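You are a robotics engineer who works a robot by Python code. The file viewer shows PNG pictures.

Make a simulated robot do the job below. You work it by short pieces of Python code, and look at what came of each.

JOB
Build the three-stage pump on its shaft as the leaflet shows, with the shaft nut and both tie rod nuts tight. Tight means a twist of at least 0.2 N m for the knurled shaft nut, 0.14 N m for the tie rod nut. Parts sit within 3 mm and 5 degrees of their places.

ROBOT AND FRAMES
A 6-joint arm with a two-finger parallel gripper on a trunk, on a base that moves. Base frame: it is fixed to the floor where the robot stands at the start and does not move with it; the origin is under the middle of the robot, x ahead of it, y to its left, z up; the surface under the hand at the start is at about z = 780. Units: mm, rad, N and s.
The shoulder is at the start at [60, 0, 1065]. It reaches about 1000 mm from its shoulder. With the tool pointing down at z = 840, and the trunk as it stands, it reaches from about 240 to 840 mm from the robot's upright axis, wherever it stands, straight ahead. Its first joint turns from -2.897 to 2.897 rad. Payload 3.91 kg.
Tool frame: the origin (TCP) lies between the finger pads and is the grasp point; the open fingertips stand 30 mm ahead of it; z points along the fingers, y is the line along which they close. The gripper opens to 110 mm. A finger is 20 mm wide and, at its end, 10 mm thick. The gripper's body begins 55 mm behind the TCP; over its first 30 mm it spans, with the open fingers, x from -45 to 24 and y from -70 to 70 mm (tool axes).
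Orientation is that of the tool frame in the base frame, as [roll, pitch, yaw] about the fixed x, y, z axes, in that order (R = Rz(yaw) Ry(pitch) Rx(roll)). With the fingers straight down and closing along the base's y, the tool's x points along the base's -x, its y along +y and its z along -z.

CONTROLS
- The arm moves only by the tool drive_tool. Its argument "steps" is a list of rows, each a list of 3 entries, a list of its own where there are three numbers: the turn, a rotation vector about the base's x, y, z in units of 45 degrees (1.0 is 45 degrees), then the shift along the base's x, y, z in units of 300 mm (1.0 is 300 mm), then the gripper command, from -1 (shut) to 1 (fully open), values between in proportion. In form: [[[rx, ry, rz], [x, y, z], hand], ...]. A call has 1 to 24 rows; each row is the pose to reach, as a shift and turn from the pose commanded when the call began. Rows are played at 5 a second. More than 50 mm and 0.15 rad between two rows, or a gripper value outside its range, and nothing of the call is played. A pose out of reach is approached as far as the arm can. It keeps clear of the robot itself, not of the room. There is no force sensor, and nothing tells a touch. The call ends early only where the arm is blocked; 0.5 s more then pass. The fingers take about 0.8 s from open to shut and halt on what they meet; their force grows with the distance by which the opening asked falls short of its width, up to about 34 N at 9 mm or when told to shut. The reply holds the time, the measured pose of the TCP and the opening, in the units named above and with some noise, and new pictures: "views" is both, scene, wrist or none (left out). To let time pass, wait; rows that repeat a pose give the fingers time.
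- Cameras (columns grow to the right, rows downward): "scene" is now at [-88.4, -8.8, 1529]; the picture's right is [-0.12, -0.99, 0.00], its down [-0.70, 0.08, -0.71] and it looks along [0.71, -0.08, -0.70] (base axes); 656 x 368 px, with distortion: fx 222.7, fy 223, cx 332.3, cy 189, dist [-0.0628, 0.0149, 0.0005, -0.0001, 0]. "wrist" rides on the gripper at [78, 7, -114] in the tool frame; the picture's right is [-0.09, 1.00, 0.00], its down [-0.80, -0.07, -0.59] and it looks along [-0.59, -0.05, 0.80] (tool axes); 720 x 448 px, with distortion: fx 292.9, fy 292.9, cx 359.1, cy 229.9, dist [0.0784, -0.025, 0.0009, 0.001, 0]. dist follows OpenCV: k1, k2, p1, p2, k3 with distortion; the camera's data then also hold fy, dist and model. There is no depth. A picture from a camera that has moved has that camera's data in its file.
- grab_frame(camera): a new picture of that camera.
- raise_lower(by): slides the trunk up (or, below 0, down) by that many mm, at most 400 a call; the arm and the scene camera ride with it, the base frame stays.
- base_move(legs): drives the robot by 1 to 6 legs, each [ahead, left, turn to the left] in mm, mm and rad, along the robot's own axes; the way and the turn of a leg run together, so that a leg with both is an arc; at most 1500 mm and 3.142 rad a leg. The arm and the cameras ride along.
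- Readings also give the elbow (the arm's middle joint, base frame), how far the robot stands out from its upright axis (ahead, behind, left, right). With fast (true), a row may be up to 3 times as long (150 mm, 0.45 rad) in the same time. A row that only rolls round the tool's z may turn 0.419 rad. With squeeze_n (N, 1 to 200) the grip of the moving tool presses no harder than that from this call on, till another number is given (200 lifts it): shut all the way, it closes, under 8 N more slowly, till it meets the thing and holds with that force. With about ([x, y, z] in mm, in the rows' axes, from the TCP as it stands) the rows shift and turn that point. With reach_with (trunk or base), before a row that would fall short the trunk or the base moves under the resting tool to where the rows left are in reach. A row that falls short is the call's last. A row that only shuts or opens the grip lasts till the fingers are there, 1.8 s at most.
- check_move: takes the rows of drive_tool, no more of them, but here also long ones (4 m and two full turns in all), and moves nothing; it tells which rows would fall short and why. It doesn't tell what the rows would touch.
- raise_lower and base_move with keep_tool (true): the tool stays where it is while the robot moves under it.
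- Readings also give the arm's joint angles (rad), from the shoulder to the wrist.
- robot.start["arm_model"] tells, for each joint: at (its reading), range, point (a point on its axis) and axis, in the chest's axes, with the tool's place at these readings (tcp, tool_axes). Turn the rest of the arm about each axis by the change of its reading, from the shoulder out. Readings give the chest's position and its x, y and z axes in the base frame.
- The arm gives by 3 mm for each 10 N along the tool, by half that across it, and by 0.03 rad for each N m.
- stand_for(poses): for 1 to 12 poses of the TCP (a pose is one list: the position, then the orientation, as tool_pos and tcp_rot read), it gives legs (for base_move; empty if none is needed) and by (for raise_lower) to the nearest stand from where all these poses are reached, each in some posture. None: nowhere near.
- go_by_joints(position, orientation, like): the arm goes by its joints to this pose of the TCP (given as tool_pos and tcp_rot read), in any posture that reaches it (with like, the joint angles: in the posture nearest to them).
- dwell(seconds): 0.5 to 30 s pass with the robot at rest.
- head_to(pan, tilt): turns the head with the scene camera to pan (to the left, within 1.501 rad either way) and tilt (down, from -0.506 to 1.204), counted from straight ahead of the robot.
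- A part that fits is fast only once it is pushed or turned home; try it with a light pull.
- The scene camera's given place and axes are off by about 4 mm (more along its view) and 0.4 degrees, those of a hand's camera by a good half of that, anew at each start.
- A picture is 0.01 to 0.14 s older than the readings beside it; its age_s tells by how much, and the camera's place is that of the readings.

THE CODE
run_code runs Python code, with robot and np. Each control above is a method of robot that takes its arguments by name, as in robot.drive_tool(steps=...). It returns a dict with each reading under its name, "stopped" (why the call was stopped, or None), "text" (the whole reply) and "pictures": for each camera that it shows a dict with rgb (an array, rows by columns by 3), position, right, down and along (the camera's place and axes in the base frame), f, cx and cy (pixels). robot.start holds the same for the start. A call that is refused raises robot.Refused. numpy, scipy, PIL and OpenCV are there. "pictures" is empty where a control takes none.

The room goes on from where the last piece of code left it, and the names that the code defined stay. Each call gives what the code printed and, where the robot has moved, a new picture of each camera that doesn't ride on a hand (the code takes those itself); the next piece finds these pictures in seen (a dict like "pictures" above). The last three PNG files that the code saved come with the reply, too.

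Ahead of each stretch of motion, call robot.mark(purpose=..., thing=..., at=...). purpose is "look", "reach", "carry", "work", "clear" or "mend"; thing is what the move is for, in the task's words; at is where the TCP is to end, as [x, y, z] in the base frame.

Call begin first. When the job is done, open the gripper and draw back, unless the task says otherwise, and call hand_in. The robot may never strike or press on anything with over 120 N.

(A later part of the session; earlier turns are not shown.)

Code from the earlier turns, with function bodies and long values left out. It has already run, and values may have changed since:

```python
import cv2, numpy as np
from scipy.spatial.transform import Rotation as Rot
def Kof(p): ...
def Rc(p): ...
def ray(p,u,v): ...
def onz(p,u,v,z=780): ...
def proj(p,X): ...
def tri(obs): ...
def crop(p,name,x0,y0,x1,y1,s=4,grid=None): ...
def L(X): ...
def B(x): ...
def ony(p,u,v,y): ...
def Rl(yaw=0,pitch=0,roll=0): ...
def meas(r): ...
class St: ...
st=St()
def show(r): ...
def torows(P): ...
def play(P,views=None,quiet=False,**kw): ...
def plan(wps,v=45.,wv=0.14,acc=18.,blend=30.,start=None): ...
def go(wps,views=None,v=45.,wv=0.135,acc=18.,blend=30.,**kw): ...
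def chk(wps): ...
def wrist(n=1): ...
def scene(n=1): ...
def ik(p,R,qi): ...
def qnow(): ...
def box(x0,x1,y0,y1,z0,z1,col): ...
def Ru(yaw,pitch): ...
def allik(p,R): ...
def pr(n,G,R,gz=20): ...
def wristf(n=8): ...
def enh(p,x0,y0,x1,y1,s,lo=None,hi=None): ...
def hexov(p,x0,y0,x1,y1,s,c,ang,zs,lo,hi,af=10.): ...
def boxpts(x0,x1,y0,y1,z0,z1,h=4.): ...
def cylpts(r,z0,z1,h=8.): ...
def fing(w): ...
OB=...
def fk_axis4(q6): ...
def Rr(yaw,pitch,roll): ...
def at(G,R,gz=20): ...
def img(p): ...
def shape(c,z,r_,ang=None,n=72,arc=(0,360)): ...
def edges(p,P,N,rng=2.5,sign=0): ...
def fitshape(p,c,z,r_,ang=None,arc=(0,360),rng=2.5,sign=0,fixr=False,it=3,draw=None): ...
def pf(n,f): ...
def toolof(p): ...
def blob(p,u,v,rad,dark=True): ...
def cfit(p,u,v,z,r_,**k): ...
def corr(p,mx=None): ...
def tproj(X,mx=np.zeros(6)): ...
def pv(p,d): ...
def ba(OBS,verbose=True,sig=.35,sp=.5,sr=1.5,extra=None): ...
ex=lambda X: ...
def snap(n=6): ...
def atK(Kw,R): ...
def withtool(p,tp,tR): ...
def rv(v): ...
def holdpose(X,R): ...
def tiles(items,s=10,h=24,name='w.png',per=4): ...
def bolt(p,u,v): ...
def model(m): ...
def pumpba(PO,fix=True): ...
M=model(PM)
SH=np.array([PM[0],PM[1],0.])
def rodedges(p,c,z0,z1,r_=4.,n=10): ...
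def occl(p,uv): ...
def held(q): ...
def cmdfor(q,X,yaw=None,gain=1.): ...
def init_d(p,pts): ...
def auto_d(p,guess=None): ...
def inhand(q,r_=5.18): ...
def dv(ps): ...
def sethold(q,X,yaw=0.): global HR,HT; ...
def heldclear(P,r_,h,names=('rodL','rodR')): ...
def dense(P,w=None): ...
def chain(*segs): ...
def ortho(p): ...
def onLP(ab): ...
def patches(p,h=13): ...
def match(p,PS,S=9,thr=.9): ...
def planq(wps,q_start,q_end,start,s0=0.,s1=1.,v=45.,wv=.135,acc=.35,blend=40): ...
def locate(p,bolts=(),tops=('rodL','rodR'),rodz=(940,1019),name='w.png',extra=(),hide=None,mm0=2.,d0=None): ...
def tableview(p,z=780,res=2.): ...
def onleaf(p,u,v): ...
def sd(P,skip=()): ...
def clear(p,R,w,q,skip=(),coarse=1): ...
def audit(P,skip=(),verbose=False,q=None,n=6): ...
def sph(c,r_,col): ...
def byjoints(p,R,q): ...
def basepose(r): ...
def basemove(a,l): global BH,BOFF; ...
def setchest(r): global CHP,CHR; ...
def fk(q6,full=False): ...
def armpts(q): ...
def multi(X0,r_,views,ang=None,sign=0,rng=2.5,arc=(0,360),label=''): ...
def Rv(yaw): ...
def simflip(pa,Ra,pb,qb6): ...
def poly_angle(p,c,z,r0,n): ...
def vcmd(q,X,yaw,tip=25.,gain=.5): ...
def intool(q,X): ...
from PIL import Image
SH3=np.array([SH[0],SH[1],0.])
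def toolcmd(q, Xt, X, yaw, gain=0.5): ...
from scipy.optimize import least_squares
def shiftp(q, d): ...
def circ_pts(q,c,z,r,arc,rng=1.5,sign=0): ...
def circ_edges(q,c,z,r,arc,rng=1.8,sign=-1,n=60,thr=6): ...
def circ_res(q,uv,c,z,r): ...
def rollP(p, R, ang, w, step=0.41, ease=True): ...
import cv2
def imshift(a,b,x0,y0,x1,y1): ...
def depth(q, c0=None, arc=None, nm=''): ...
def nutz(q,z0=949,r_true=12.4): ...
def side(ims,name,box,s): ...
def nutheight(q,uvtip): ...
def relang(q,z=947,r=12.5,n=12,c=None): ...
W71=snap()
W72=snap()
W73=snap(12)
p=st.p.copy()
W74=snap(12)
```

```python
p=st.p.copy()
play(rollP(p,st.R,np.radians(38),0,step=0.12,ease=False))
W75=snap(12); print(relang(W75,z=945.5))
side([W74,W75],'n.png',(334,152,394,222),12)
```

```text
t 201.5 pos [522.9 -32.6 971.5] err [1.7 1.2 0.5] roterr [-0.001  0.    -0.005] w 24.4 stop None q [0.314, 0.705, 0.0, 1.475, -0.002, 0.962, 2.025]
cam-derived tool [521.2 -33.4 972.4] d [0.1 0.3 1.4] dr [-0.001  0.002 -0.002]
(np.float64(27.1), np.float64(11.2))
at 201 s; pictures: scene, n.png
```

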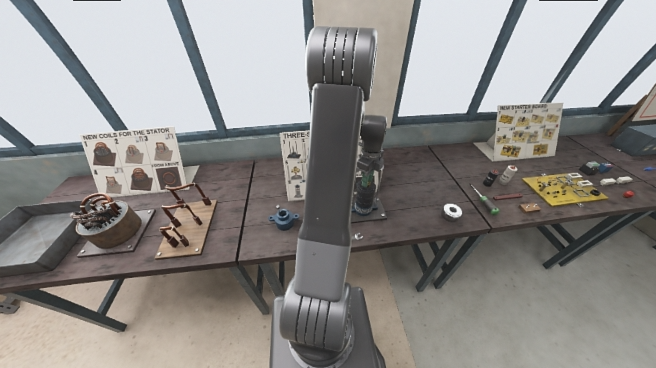

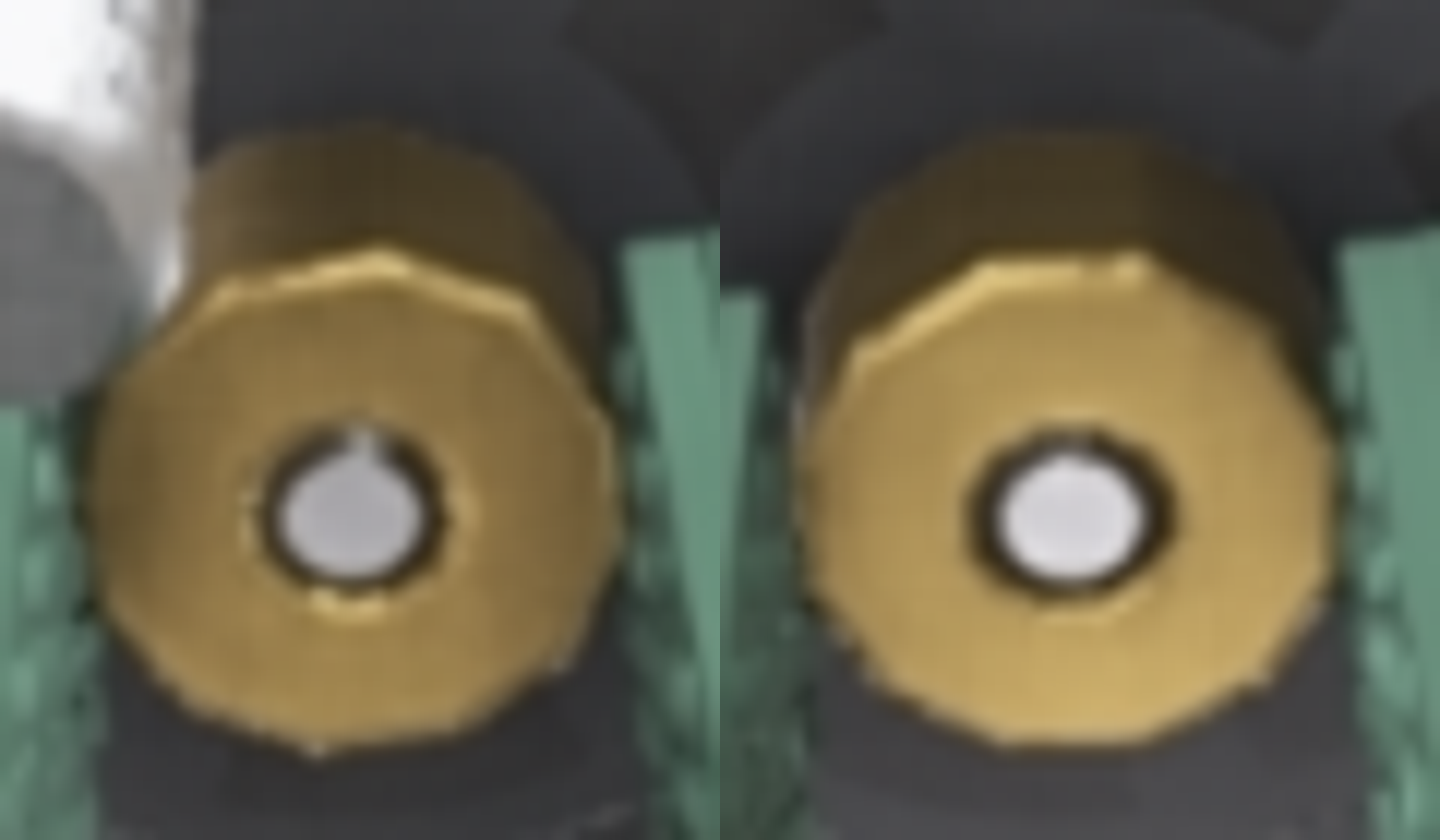

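```python
def imrot(a,b):
    # turn of the camera between two pictures (mrad, about the base's z; + = anticlockwise), from the far surroundings
    A=np.float32(a['rgb']).mean(2); Bm=np.float32(b['rgb']).mean(2)
    mask=np.zeros(A.shape,np.uint8); mask[8:240,8:-8]=255; mask[55:,285:440]=0
    A8=np.clip(A,0,255).astype(np.uint8); B8=np.clip(Bm*A[mask>0].mean()/Bm[mask>0].mean(),0,255).astype(np.uint8)
    p0=cv2.goodFeaturesToTrack(A8,300,0.005,7,mask=mask)
    p1,ok,_=cv2.calcOpticalFlowPyrLK(A8,B8,p0,None,winSize=(17,17),maxLevel=2,criteria=(3,50,0.001))
    p0=p0[ok[:,0]>0,0];p1=p1[ok[:,0]>0,0]
    X=np.array([onz(a,u,v,785) for u,v in p0]); good=np.linalg.norm(L(X[0])*0+np.array([L(x) for x in X])[:,:2]-SH[:2],axis=1)<600
    X=X[good];p1=p1[good];p0=p0[good]
    b0=proj(a,X)-p0
    def res(d): return np.r_[(proj(shiftp(a,d),X)-b0-p1).ravel()/0.1,np.array(d[:3])/0.7]
    so=least_squares(res,np.zeros(6),loss='cauchy')
    return np.round(so.x,2),len(X),round(float(np.median(abs(so.fun)))*0.1,3)
p=st.p.copy()
play([(p,st.R,31)])
W76=snap(); print(imrot(W75,W76),relang(W76,z=945.5))
p=p+[0,0,-1.5]
play([(p,st.R,31),(p,st.R,0),(p,st.R,0)]+rollP(p,st.R,np.radians(14),0,step=0.1,ease=False))
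W77=snap(12); print(relang(W77,z=945.5))
side([W76,W77],'n.png',(334,152,394,222),12)
```

```text
t 202.8 pos [521.5 -32.1 971.8] err [0.4 1.7 0.8] roterr [ 0.001  0.002 -0.005] w 31.5 stop None q [0.314, 0.705, 0.0, 1.475, 0.0, 0.962, 2.023]
cam-derived tool [521.3 -33.  972.9] d [0.1 0.7 1.9] dr [ 0.001  0.004 -0.003]
Traceback (most recent call last):
  File "code134", line 18, in <module>
    W76=snap(); print(imrot(W75,W76),relang(W76,z=945.5))
                      ~~~~~^^^^^^^^^
  File "code134", line 10, in imrot
    X=np.array([onz(a,u,v,785) for u,v in p0]); good=np.linalg.norm(L(X[0])*0+np.array([L(x) for x in X])[:,:2]-SH[:2],axis=1)<600
                                                                    ~~~~~~~~~^~~~~~~~~~~~~~~~~~~~~~~~~~~~~~~~~~
ValueError: operands could not be broadcast together with shapes (3,) (176,2)
at 203 s; pictures: scene
```

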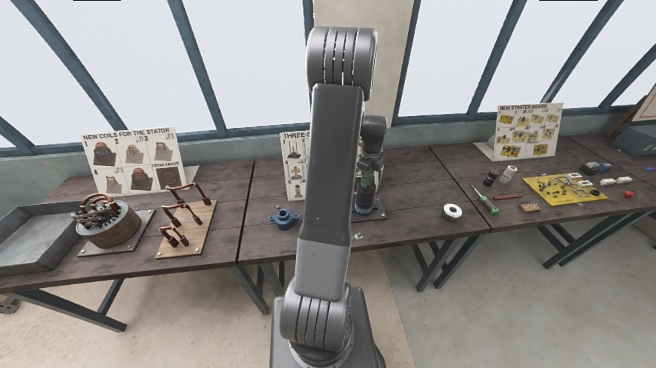

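```python
def imrot(a,b):
    A=np.float32(a['rgb']).mean(2); Bm=np.float32(b['rgb']).mean(2)
    mask=np.zeros(A.shape,np.uint8); mask[8:240,8:-8]=255; mask[55:,285:440]=0
    A8=np.clip(A,0,255).astype(np.uint8); B8=np.clip(Bm*A[mask>0].mean()/Bm[mask>0].mean(),0,255).astype(np.uint8)
    p0=cv2.goodFeaturesToTrack(A8,300,0.005,7,mask=mask)
    p1,ok,_=cv2.calcOpticalFlowPyrLK(A8,B8,p0,None,winSize=(17,17),maxLevel=2,criteria=(3,50,0.001))
    p0=p0[ok[:,0]>0,0];p1=p1[ok[:,0]>0,0]
    X=np.array([onz(a,u,v,785) for u,v in p0]); good=np.linalg.norm(np.array([L(x) for x in X])[:,:2]-SH[:2],axis=1)<600
    X=X[good];p1=p1[good];p0=p0[good]
    b0=proj(a,X)-p0
    def res(d): return np.r_[(proj(shiftp(a,d),X)-b0-p1).ravel()/0.1,np.array(d[:3])/0.7]
    so=least_squares(res,np.zeros(6),loss='cauchy',x_scale=1,diff_step=None,method='trf',jac='3-point')
    return np.round(so.x,2),len(X),round(float(np.median(abs(so.fun)))*0.1,3)
print(imrot(W75,W76),relang(W76,z=945.5))
depth(W76,nm='W76')
p=st.p+[0,0,-1.5]
play([(p,st.R,31),(p,st.R,0),(p,st.R,0)]+rollP(p,st.R,np.radians(14),0,step=0.1,ease=False))
W77=snap(12); print(relang(W77,z=945.5))
side([W76,W77],'n.png',(334,152,394,222),12)
```

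```text
(array([-1.22,  0.56, -0.43,  0.82, -0.42, -1.34]), 176, 0.193) (np.float64(28.5), np.float64(12.6))
W76 tp [521.283 -33.021 972.9  ] spigot [521.551 -34.007  30.815] outer [520.452 -34.631  36.913] z by spigot 969.2833368662498 by outer 970.2748193828509
t 204.8 pos [522.7 -33.6 969.5] err [1.5 0.1 0. ] roterr [0.    0.003 0.024] w 24.7 stop None q [0.314, 0.709, 0.0, 1.475, 0.002, 0.958, 2.238]
cam-derived tool [521.7 -33.8 970. ] d [ 0.6 -0.   0.5] dr [0.001 0.002 0.028]
(np.float64(26.2), np.float64(22.7))
at 205 s; pictures: scene, n.png
```

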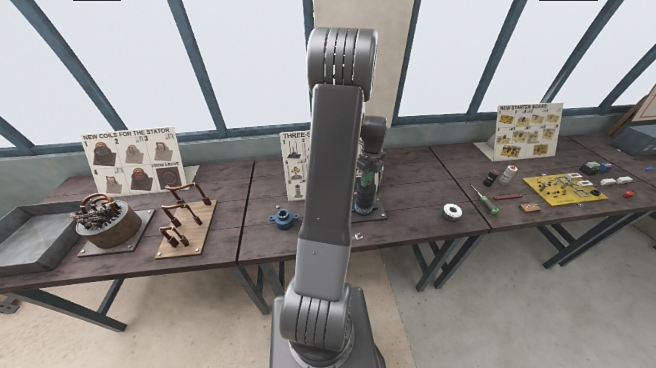

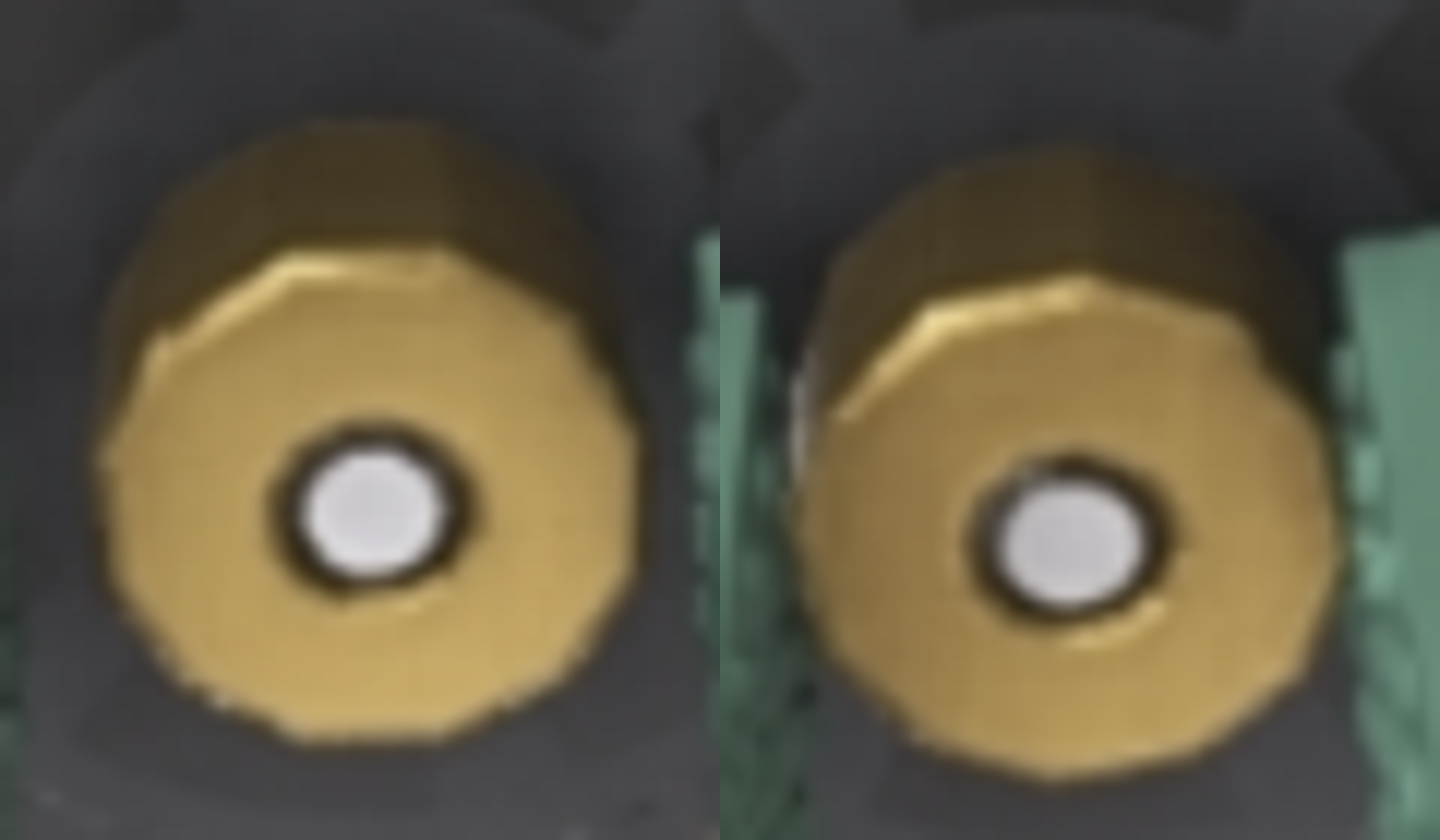

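```python
p=st.p.copy()
robot.mark(purpose="clear",thing="knurled shaft nut",at=B(p+[0,0,90]).tolist())
play([(p,st.R,34)])
W78=snap(); print(imrot(W77,W78),relang(W78,z=945.5))
yaw0=np.degrees(np.arctan2(st.R[1,0],st.R[0,0]))-180; print(yaw0)
G=np.array([445.0,-401.4,0])
wps=[(np.array([p[0],p[1],1020.]),st.R,34),(np.array([500,-50,1085.]),Rv(-140),50),(np.array([455,-300,1030.]),Rv(-120),96),(G+[0,0,960],Rv(-115),96),(G+[0,0,895],Rv(-115),96)]
P=plan(wps,v=48,blend=35)
audit(P)
for a in P: print(np.round(a[0],1),round(a[2]))
print(robot.check_move(steps=torows(P))['text'])
```

```text
t 205.6 pos [521.2 -33.9 970. ] err [ 0.1 -0.1  0.5] roterr [0.001 0.002 0.002] w 34.2 stop None q [0.316, 0.709, 0.0, 1.473, 0.002, 0.962, 2.26]
cam-derived tool [521.4 -34.2 970. ] d [ 0.2 -0.5  0.6] dr [0.001 0.003 0.004]
(array([ -1.17,  -0.  ,   0.76,   0.89,  -0.61, -20.88]), 129, 0.231) (np.float64(24.2), np.float64(22.0))
-147.999986945594
rows 14 q end [51. 68. 42.  0. 70. 63.] maxstep [5. 6. 7. 0. 6. 9.] lim margin [113.  50.  39. 164.  40.  42.] min|q5| 56.0
{'fing-rodR': 5.3, 'body-rodR': 12.0, 'body-rodL': 12.1, 'fing-shaft': 13.2, 'fing-rodL': 16.8, 'fing-stack': 18.5}
[521.1 -33.8 980.6] 34
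[ 519.6  -34.9 1010.5] 34
[ 509.7  -42.6 1055.2] 43
[ 497.4  -68.2 1078.6] 53
[ 488.5 -113.7 1071. ] 62
[ 480.  -161.  1060.6] 70
[ 471.5 -208.3 1050.2] 79
[ 463.2 -254.6 1040. ] 88
[ 455.6 -300.5 1026. ] 96
[ 450.9 -342.  1001. ] 96
[ 447.  -381.5  972.6] 96
[ 445.1 -400.6  935.6] 96
[ 445.  -401.4  906. ] 96
[ 445.  -401.4  895. ] 96
every row is in reach
at 206 s; pictures: scene
```

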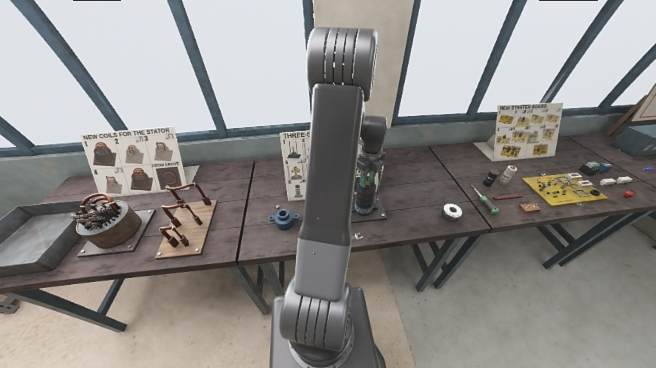

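```python
wps=[(np.array([p[0],p[1],1078.]),st.R,34),(np.array([495,-130,1085.]),Rv(-138),55),(np.array([455,-320,1020.]),Rv(-120),96),(G+[0,0,960],Rv(-115),96),(G+[0,0,895],Rv(-115),96)]
P=plan(wps,v=48,blend=22)
audit(P)
robot.mark(purpose="reach",thing="valve seat (grey housing)",at=B(G+[0,0,830]).tolist())
play(P)
W79=snap()
Image.fromarray(np.clip(W79['rgb'],0,255).astype(np.uint8)).resize((1440,896),Image.LANCZOS).save('w.png')
```

```text
rows 15 q end [51. 68. 42.  0. 70. 63.] maxstep [ 5.  5.  6.  0.  6. 10.] lim margin [113.  50.  39. 164.  40.  42.] min|q5| 56.0
{'body-rodR': 11.0, 'body-rodL': 11.0, 'fing-shaft': 12.9, 'fing-rodR': 13.9, 'fing-rodL': 16.8, 'fing-stack': 17.5}
t 209.4 pos [ 445.9 -400.8  895. ] err [0.9 0.6 0. ] roterr [ 0.008  0.001 -0.001] w 96.0 stop None q [0.894, 1.189, 0.0, 0.731, 0.003, 1.227, 1.108]
cam-derived tool [ 445.  -400.8  896. ] d [-0.   0.6  1. ] dr [0.007 0.001 0.001]
at 209 s; pictures: scene, w.png
```

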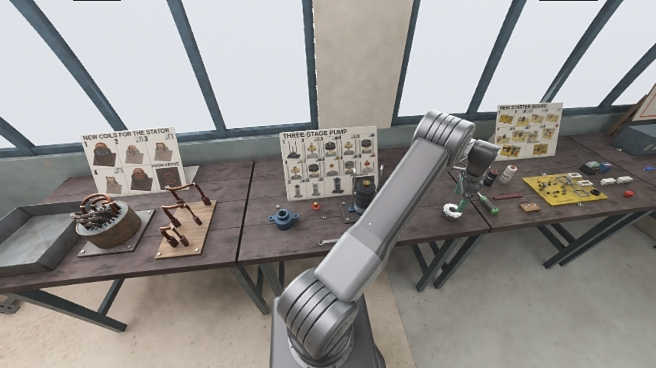

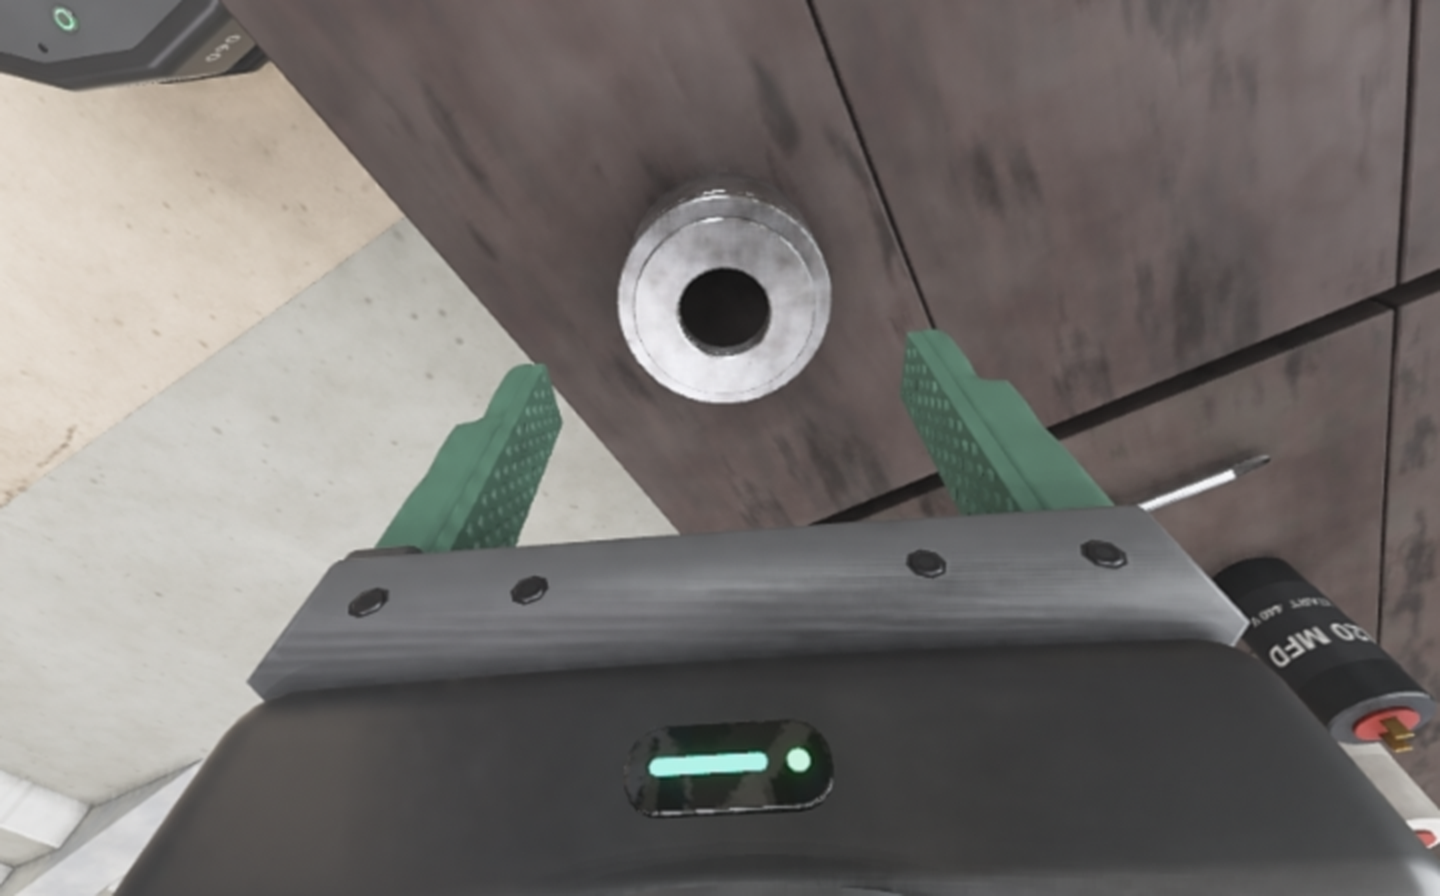

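```python
q=W79
crop(q,'n.png',295,75,430,215,7,False)
def circfit(q,c,z,r,arc=(0,360),rng=2.0,sign=-1):
    c=np.array(c[:2],float)
    for k in range(3):
        uv=circ_edges(q,c,z,r,arc,rng=rng if k==0 else 1.2,sign=sign,n=72)
        so=least_squares(lambda x:circ_res(q,uv,x[:2],z,x[2]),[*c,r],loss='cauchy',f_scale=0.2); c=so.x[:2]; r=so.x[2]
    return np.round(so.x,2),len(uv),round(float(np.median(abs(so.fun))),2)
for z in (815,819,823):
    c=L(onz(q,724/2,300/2,z)); print(z,'outer',circfit(q,c,z,36.3,arc=(140,350)),'spigot',circfit(q,L(onz(q,724/2,305/2,z+3.5)),z+3.5,30.3),'hole',circfit(q,L(onz(q,724/2,311/2,z+3.5)),z+3.5,15.5,sign=1))
print('bottom front',L(onz(q,722/2,173/2,778.3)))
```

```text
815 outer (array([ 446.8 , -397.13,   36.13]), 54, 0.57) spigot (array([ 444.96, -400.55,   30.36]), 65, 0.18) hole (array([ 444.72, -400.82,   15.71]), 72, 0.08)
819 outer (array([ 445.24, -399.64,   35.76]), 72, 0.07) spigot (array([ 445.73, -399.14,   29.73]), 65, 0.16) hole (array([ 445.5 , -399.4 ,   15.38]), 72, 0.08)
823 outer (array([ 446.02, -398.23,   35.02]), 72, 0.06) spigot (array([ 446.5 , -397.72,   29.09]), 65, 0.17) hole (array([ 446.28, -397.98,   15.06]), 72, 0.08)
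bottom front [ 462.162 -369.774  778.3  ]
at 209 s; pictures: n.png
```

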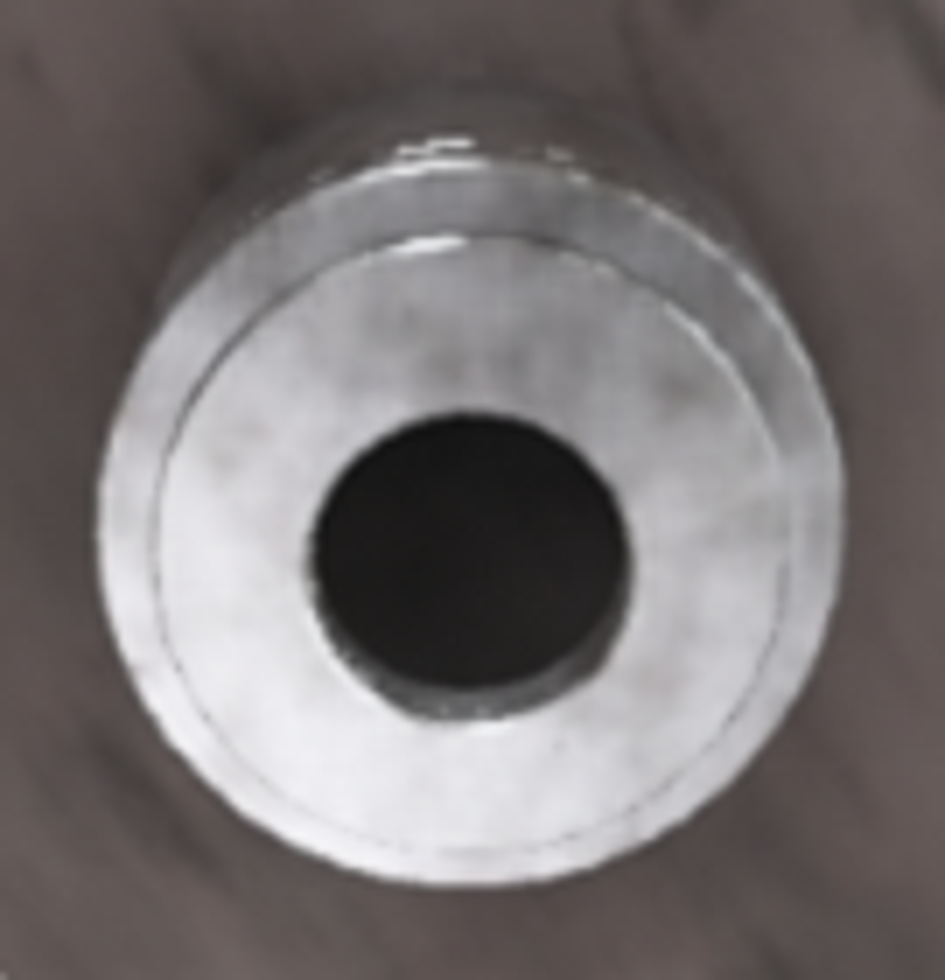

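```python
GC=np.array([444.8,-400.5,816.7])
p,R=vcmd(W79,np.array([GC[0],GC[1],798.5]),-115,tip=30,gain=0.8)
P=plan([(p,R,90)],v=28,acc=14)
P=[(a,b,90) for a,b,c in P]
for a in P: print(np.round(a[0],1))
play(P)
W80=snap()
q=W80
print(circfit(q,GC,816.7,36.3),circfit(q,GC,820.2,15.6,sign=1))
f=circfit(q,GC,820.2,15.6,sign=1)[0]; print(intool(q,np.r_[f[:2],820.2]))
crop(q,'n.png',240,90,490,290,5,False)
```

```text
[ 445.  -401.4  885.9]
[ 444.9 -401.3  861.8]
[ 444.9 -401.2  836.6]
[ 444.8 -401.1  827.5]
t 210.7 pos [ 445.9 -400.7  827.5] err [ 1.1  0.4 -0. ] roterr [ 0.01   0.007 -0.001] w 89.9 stop None q [0.892, 1.283, 0.0, 0.737, -0.003, 1.124, 1.112]
cam-derived tool [ 444.2 -401.3  828.3] d [-0.6 -0.2  0.7] dr [0.005 0.007 0.001]
(array([ 444.68, -400.58,   36.11]), 72, 0.08) (array([ 444.9 , -400.28,   15.48]), 72, 0.11)
[1.231 0.241 8.064]
at 211 s; pictures: scene, n.png
```

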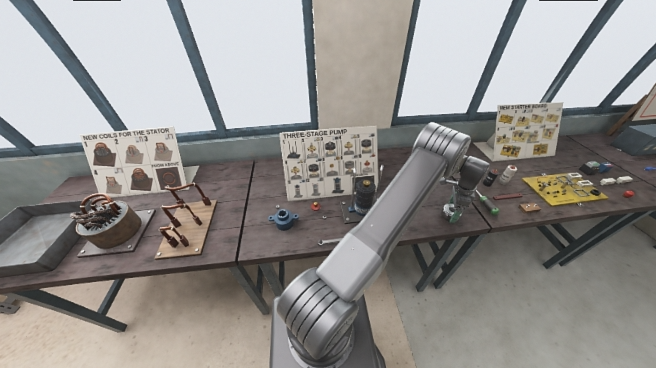

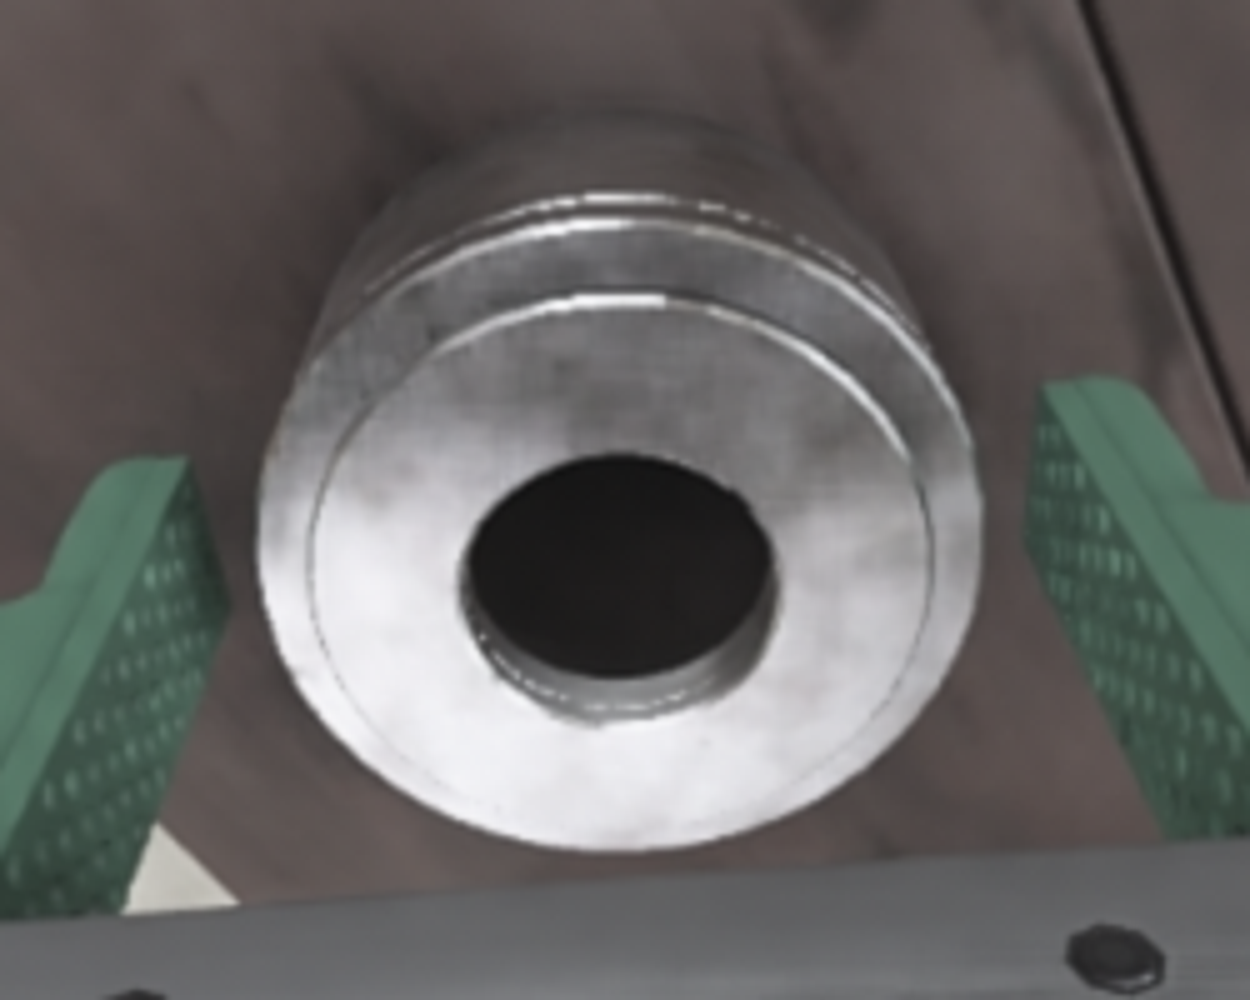

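```python
p=st.p+[0.3,0.5,0]
play([(p,st.R,0),(p,st.R,0)])
W81=snap()
q=W81
fo=circfit(q,GC,816.7,36.2); fh=circfit(q,GC,820.2,15.5,sign=1); print(fo,fh)
GX=np.r_[fo[0][:2],816.7]
GT=intool(q,GX); GA=q['tR'].T@np.array([0,0,1.]); print(GT,GA)
OB.pop('grey',None)
yawp=-115
wps=[(np.array([446,-398,900.]),Rv(-115),0),(np.array([450,-280,1060.]),Rv(-115),0),(np.array([455,-110,1085.]),Rv(-115),0),(np.array([470,-45,1065.]),Rv(-115),0),(SH3+[0,0,1030],Rv(-115),0)]
P=plan(wps,v=45,blend=35)
audit([(a,b,73) for a,b,c in P])
def partclear(P,Xt,r,zlo,zhi,names=('rodL','rodR','stack','shaft'),n=8):
    # least clearance of a held upright cylinder (axis through tool point Xt, from zlo to zhi above it) from the obstacles
    out={}; prev=(st.p,st.R)
    for a,Ra,_ in P:
        for s in np.linspace(0,1,n):
            X=(prev[0]+prev[1]@Xt)*(1-s)+(a+Ra@Xt)*s
            for k in names:
                x,y,rr,zt=OB[k]; dr=np.hypot(X[0]-x,X[1]-y)-r-rr; dz=X[2]+zlo-zt
                d=np.hypot(max(dr,0),max(dz,0)) if max(dr,dz)>0 else max(dr,dz)
                out[k]=round(min(out.get(k,1e9),d),1)
        prev=(a,Ra)
    return out
print(partclear(P,GT,36.5,-38.4,3.5))
for a in P: print(np.round(a[0],1))
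```

```text
t 211.8 pos [ 445.2 -401.7  828.3] err [ 0.1 -1.1  0.8] roterr [ 0.     0.006 -0.002] w 73.1 stop None q [0.89, 1.278, 0.0, 0.749, -0.007, 1.114, 1.115]
cam-derived tool [ 445.7 -399.6  829.9] d [0.6 1.  2.4] dr [-0.002  0.004  0.002]
(array([ 445.7 , -399.78,   36.29]), 70, 0.08) (array([ 445.85, -399.45,   15.56]), 72, 0.1)
[-0.057  0.058 13.217] [-0.008 -0.001 -1.   ]
rows 15 q end [18. 36. 81. -0. 63. 97.] maxstep [5. 5. 6. 0. 3. 5.] lim margin [113.  46.  41. 164.  41.  75.] min|q5| 63.0
{'fing-rodR': 9.6, 'fing-table': 28.4, 'fing-rodL': 34.2, 'body-rodR': 61.5, 'fing-shaft': 62.6, 'body-rodL': 63.9}
{'rodL': np.float64(9.6), 'rodR': np.float64(8.0), 'stack': np.float64(46.4), 'shaft': np.float64(31.9)}
[ 445.3 -400.2  838.6]
[ 445.6 -399.1  867.8]
[ 446.3 -388.7  908.9]
[ 447.2 -364.   946.1]
[ 448.1 -337.2  982.4]
[ 449.  -310.4 1018.8]
[ 449.9 -281.1 1051.1]
[ 451.1 -241.2 1065.7]
[ 452.5 -196.5 1072.3]
[ 453.8 -151.8 1078.9]
[ 457.1 -107.6 1080.9]
[ 466.3  -65.9 1070.7]
[ 489.6  -41.3 1051.9]
[ 512.9  -34.8 1036.1]
[ 522.   -32.6 1030. ]
at 212 s; pictures: scene
```

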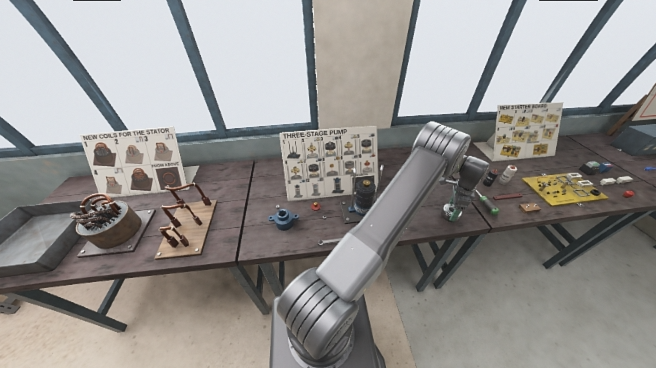

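```python
wps=[(np.array([447,-395,900.]),Rv(-115),0),(np.array([475,-260,1075.]),Rv(-115),0),(np.array([505,-110,1100.]),Rv(-115),0),(SH3+[0,0,1100],Rv(-115),0),(SH3+[0,0,1045],Rv(-115),0)]
P=plan(wps,v=45,blend=22)
audit([(a,b,73) for a,b,c in P])
print(partclear(P,GT,36.5,-38.4,3.5))
robot.mark(purpose="carry",thing="valve seat (grey housing)",at=B(SH3+[0,0,979]).tolist())
play(P)
W82=snap()
Image.fromarray(np.clip(W82['rgb'],0,255).astype(np.uint8)).resize((1440,896),Image.LANCZOS).save('w.png')
```

```text
rows 15 q end [18. 34. 81. -0. 65. 97.] maxstep [5. 5. 5. 0. 4. 5.] lim margin [113.  46.  41. 164.  38.  75.] min|q5| 64.0
{'fing-table': 28.4, 'fing-rodR': 34.2, 'fing-rodL': 34.2, 'fing-shaft': 75.8, 'body-rodR': 76.5, 'body-rodL': 78.4}
{'rodL': np.float64(9.6), 'rodR': np.float64(9.0), 'stack': np.float64(61.4), 'shaft': np.float64(46.9)}
t 215.2 pos [ 522.7  -32.1 1045.5] err [0.7 0.5 0.5] roterr [ 0.005  0.005 -0.001] w 73.1 stop None q [0.316, 0.604, 0.0, 1.4, 0.005, 1.143, 1.686]
cam-derived tool [ 521.2  -32.3 1046.1] d [-0.8  0.3  1.1] dr [0.004 0.006 0.001]
at 215 s; pictures: scene, w.png
```

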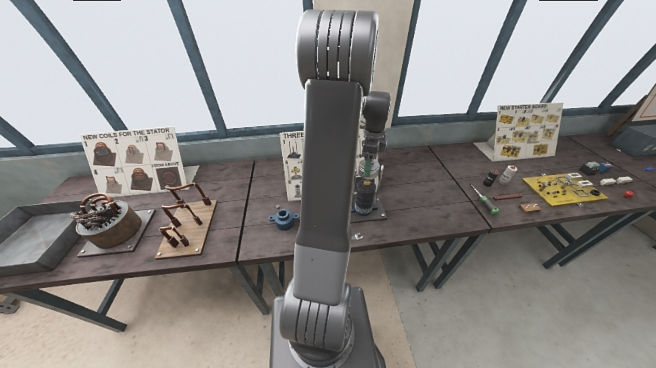

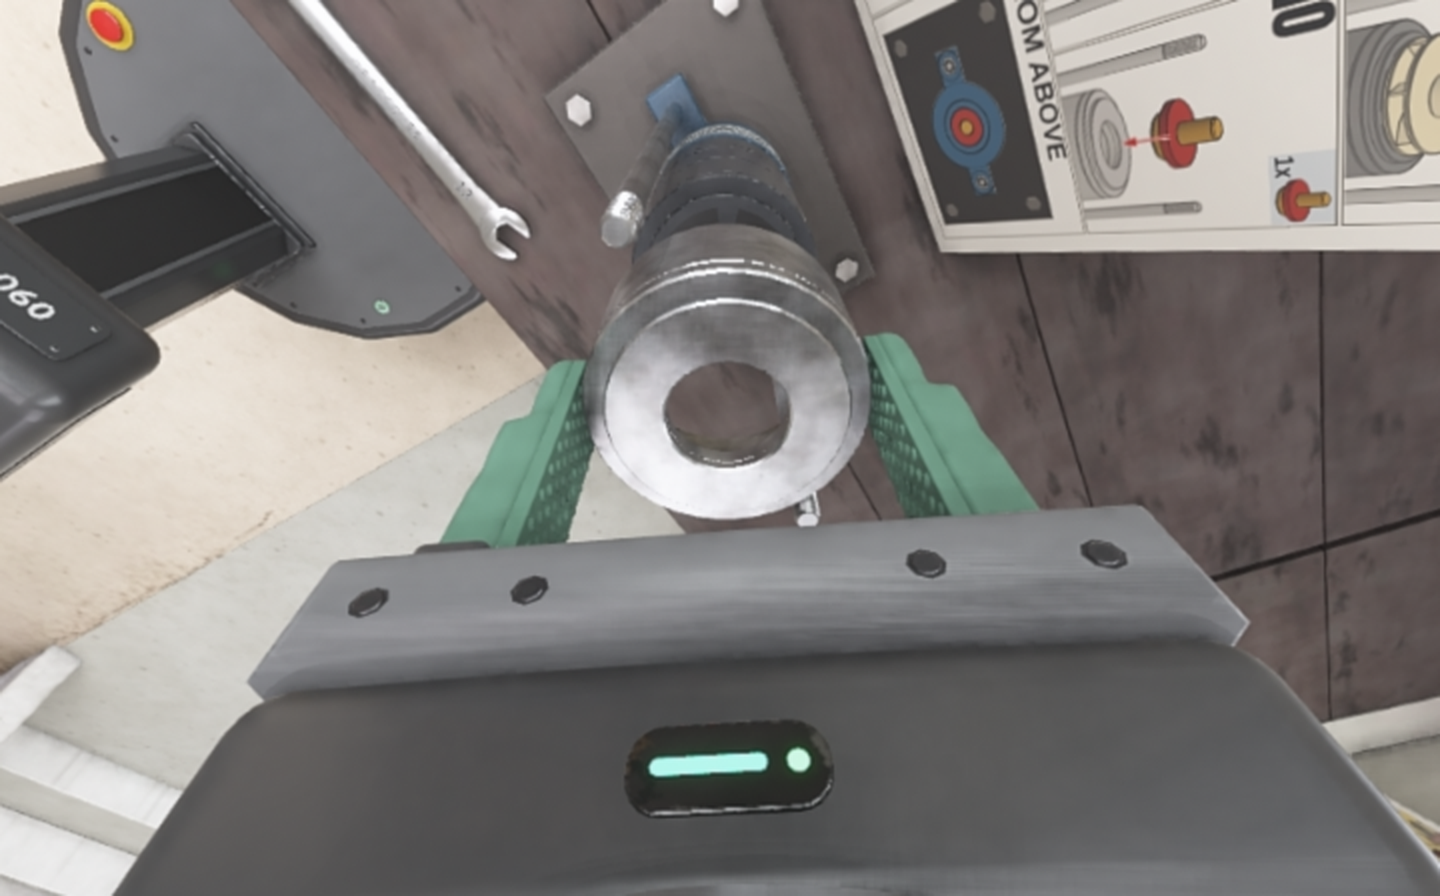

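```python
def feat(q,k,uv0=None,r=None):
    X=np.array(M[k]); r=r or (3.1 if k.startswith('rod') else 6.15)
    c=X[:2] if uv0 is None else L(onz(q,uv0[0],uv0[1],X[2]))[:2]
    f=fitshape(q,c,X[2],r,rng=(1.0 if k.startswith('rod') else 2.5),sign=(0 if k.startswith('rod') else -1),fixr=True)
    return f['uv']
def pose2(q,F,sp=2.0,sr=3.0):
    def res(d):
        o=shiftp(q,d)
        return np.concatenate([(proj(o,B(np.array(M[k])))[0]-uv)/0.35 for k,uv in F.items()]+[np.array(d[:3])/sp,np.array(d[3:])/sr])
    so=least_squares(res,np.zeros(6),loss='soft_l1',jac='3-point')
    print('pose2',np.round(so.x,2),'res px',np.round(so.fun[:-6]*0.35,2))
    o=shiftp(q,so.x)
    if 'cmd' in q: o['d']=o['tp']-q['cmd'][0]
    return o
q=W82
side([W82],'n.png',(290,95,330,135),16); side([W82],'n2.png',(384,238,424,278),16)
F={k:feat(q,k) for k in ('bLN','bRF')}
F['rodL']=feat(q,'rodL',(309.2,115.8)); F['rodR']=feat(q,'rodR',(403.2,257.8))
print(F,{k:proj(q,B(np.array(M[k])))[0] for k in F})
Q82=pose2(q,F)
X=Q82['tp']+Q82['tR']@GT; print('seat',X,'axis',Q82['tR']@GA)
z=(q['tp']+q['tR']@GT)[2]
fo=circfit(q,q['tp'],z,36.2,arc=(0,360)); print(fo,intool(q,np.r_[fo[0][:2],z]))
fo=circfit(q,q['tp'],z+3.5,15.5,sign=1); print(fo,intool(q,np.r_[fo[0][:2],z+3.5]))
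print(imshift(W81,W82,310,135,420,250))
```

```text
{'bLN': array([288.94,  54.68]), 'bRF': array([422.79, 134.57]), 'rodL': array([307.63, 115.24]), 'rodR': array([403.38, 259.88])} {'bLN': array([289.872,  51.813]), 'bRF': array([424.21 , 132.389]), 'rodL': array([308.094, 109.903]), 'rodR': array([404.875, 256.753])}
pose2 [ 1.54  1.66 -0.23 -0.23 -3.29  1.82] res px [ 0.1  -0.08  0.04  0.07 -0.17  0.07  0.16 -0.13]
seat [ 522.734  -30.689 1032.631] axis [-0.001 -0.011  1.   ]
(array([521.2 , -32.21,  36.1 ]), 70, 0.11) [ 0.088  0.046 13.217]
(array([521.36, -31.92,  15.61]), 72, 0.17) [0.422 0.043 9.718]
[-0.137  0.08 ]
at 215 s; pictures: n.png, n2.png
```

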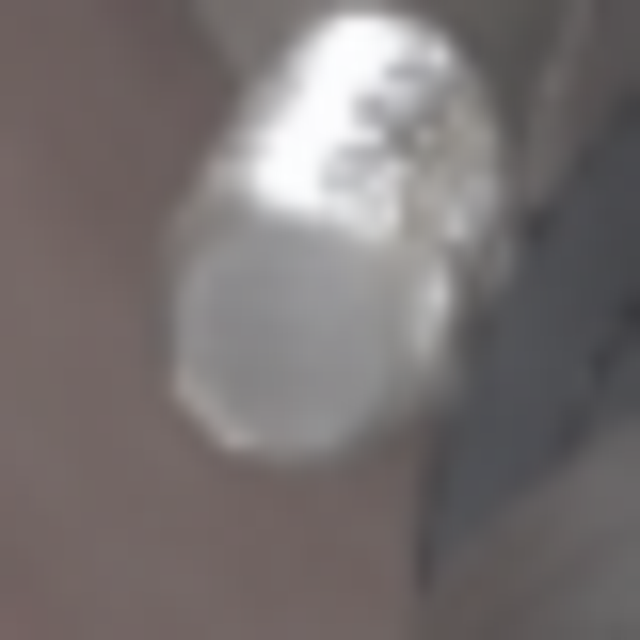

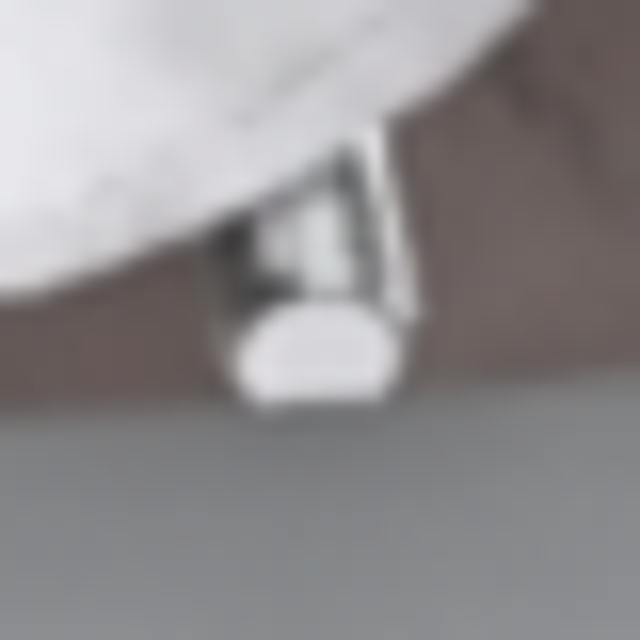

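```python
def cmdpart(q,Xt,At,X,gain=0.7,dyaw=0.0):
    # command that brings the tool-frame point Xt to X, with the part's axis At upright
    pc,Rc_=q['cmd']
    a=q['tR']@At; a/=np.linalg.norm(a); rv=np.cross(a,[0,0,1.])*gain+np.array([0,0,dyaw])
    Rd=Rot.from_rotvec(rv).as_matrix()
    tpn=np.array(X)-Rd@q['tR']@Xt
    return pc+(tpn-q['tp']),Rd@Rc_
GB=GT-38.4*GA
TG=np.array([521.95,-32.9,0])
p,R=cmdpart(Q82,GB,GA,TG+[0,0,935.5])
P=plan([(p,R,0)],v=22,acc=10); print(len(P),p)
play(P)
W83=snap(); q=W83
Image.fromarray(np.clip(q['rgb'],0,255).astype(np.uint8)).resize((1440,896),Image.LANCZOS).save('w.png')
F={k:feat(q,k) for k in ('bLN','bRF','bLF')}
print(F,{k:proj(q,B(np.array(M[k])))[0] for k in list(F)+['rodL']})
uv=proj(q,B(M['rodL']))[0]
side([q],'n.png',(int(uv[0])-30,int(uv[1])-30,int(uv[0])+30,int(uv[1])+30),12)
```

```text
5 [521.199 -34.828 986.269]
t 216.7 pos [522.1 -33.6 986.9] err [0.9 1.2 0.6] roterr [ 0.006 -0.001  0.001] w 73.1 stop None q [0.314, 0.682, 0.0, 1.466, -0.003, 0.991, 1.689]
cam-derived tool [521.7 -35.3 987.3] d [ 0.5 -0.5  1. ] dr [ 0.004 -0.002  0.002]
{'bLN': array([273.72,  58.92]), 'bRF': array([430.25, 149.58]), 'bLF': array([357.6 , -12.59])} {'bLN': array([272.399,  55.315]), 'bRF': array([430.147, 147.48 ]), 'bLF': array([359.748, -12.833]), 'rodL': array([271.765, 158.4  ])}
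at 217 s; pictures: scene, w.png, n.png
```

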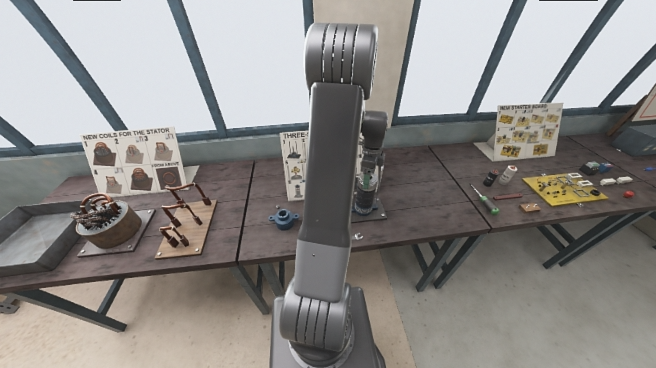

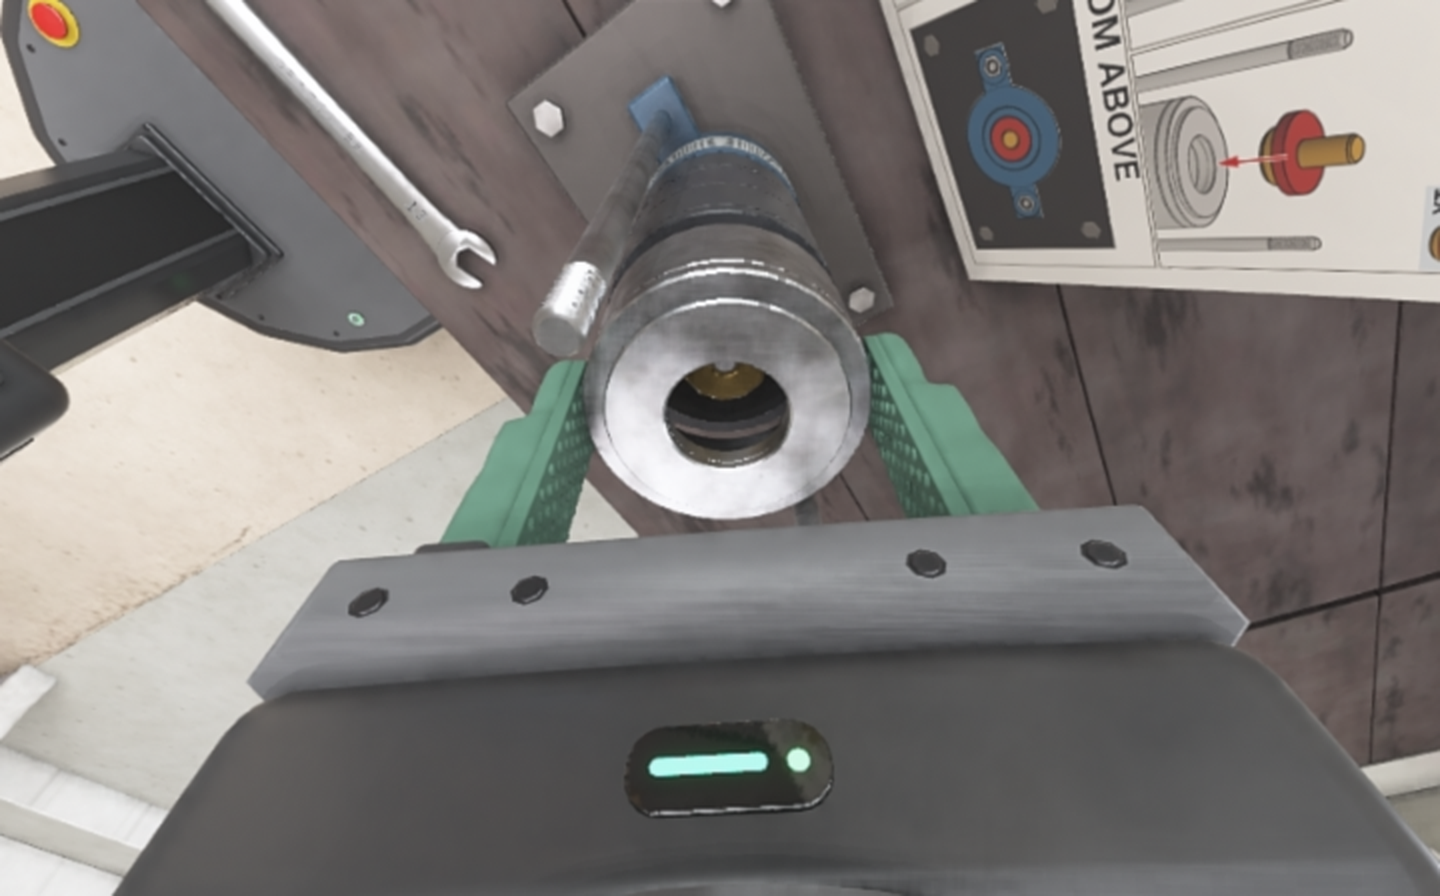

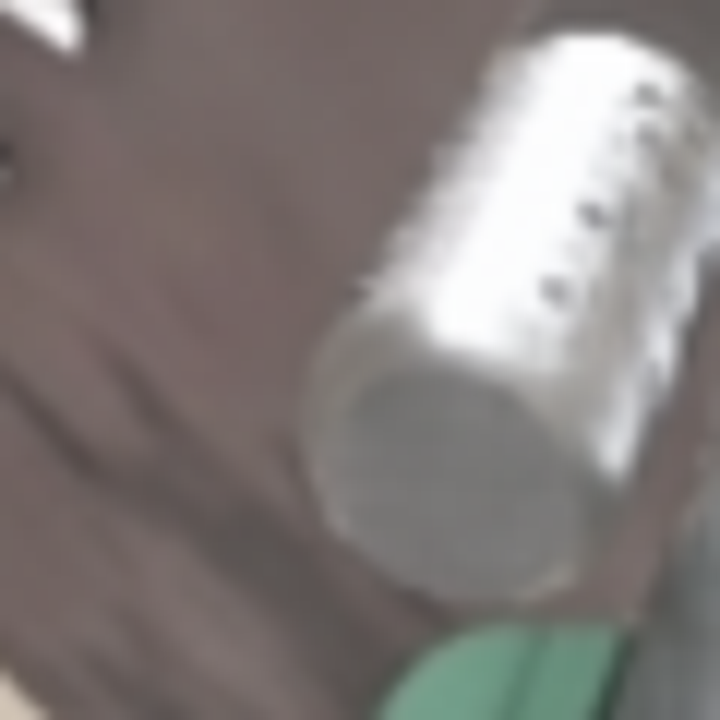

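```python
F={k:feat(q,k) for k in ('bLN','bRF')}; F['rodL']=np.array([279.0,167.75])
Q83=pose2(q,F)
print('bottom',Q83['tp']+Q83['tR']@GB,'axis',Q83['tR']@GA)
print('nut',fitshape(Q83,SH[:2],945.1,12.4,rng=2,sign=-1,arc=(200,290),fixr=True)['c'])
print('tip',fitshape(Q83,SH[:2],946.33,3.1,rng=1.5,sign=-1,arc=(170,320),fixr=True)['c'])
side([q],'n.png',(300,100,430,240),7)
```

```text
pose2 [ 0.3   3.13  0.44 -2.36 -2.25 -0.19] res px [ 0.08 -0.03  0.05  0.06 -0.04 -0.02]
bottom [522.315 -32.311 936.124] axis [-0.007 -0.001  1.   ]
nut [521.4  -33.52]
tip [521.92 -32.43]
at 217 s; pictures: n.png
```

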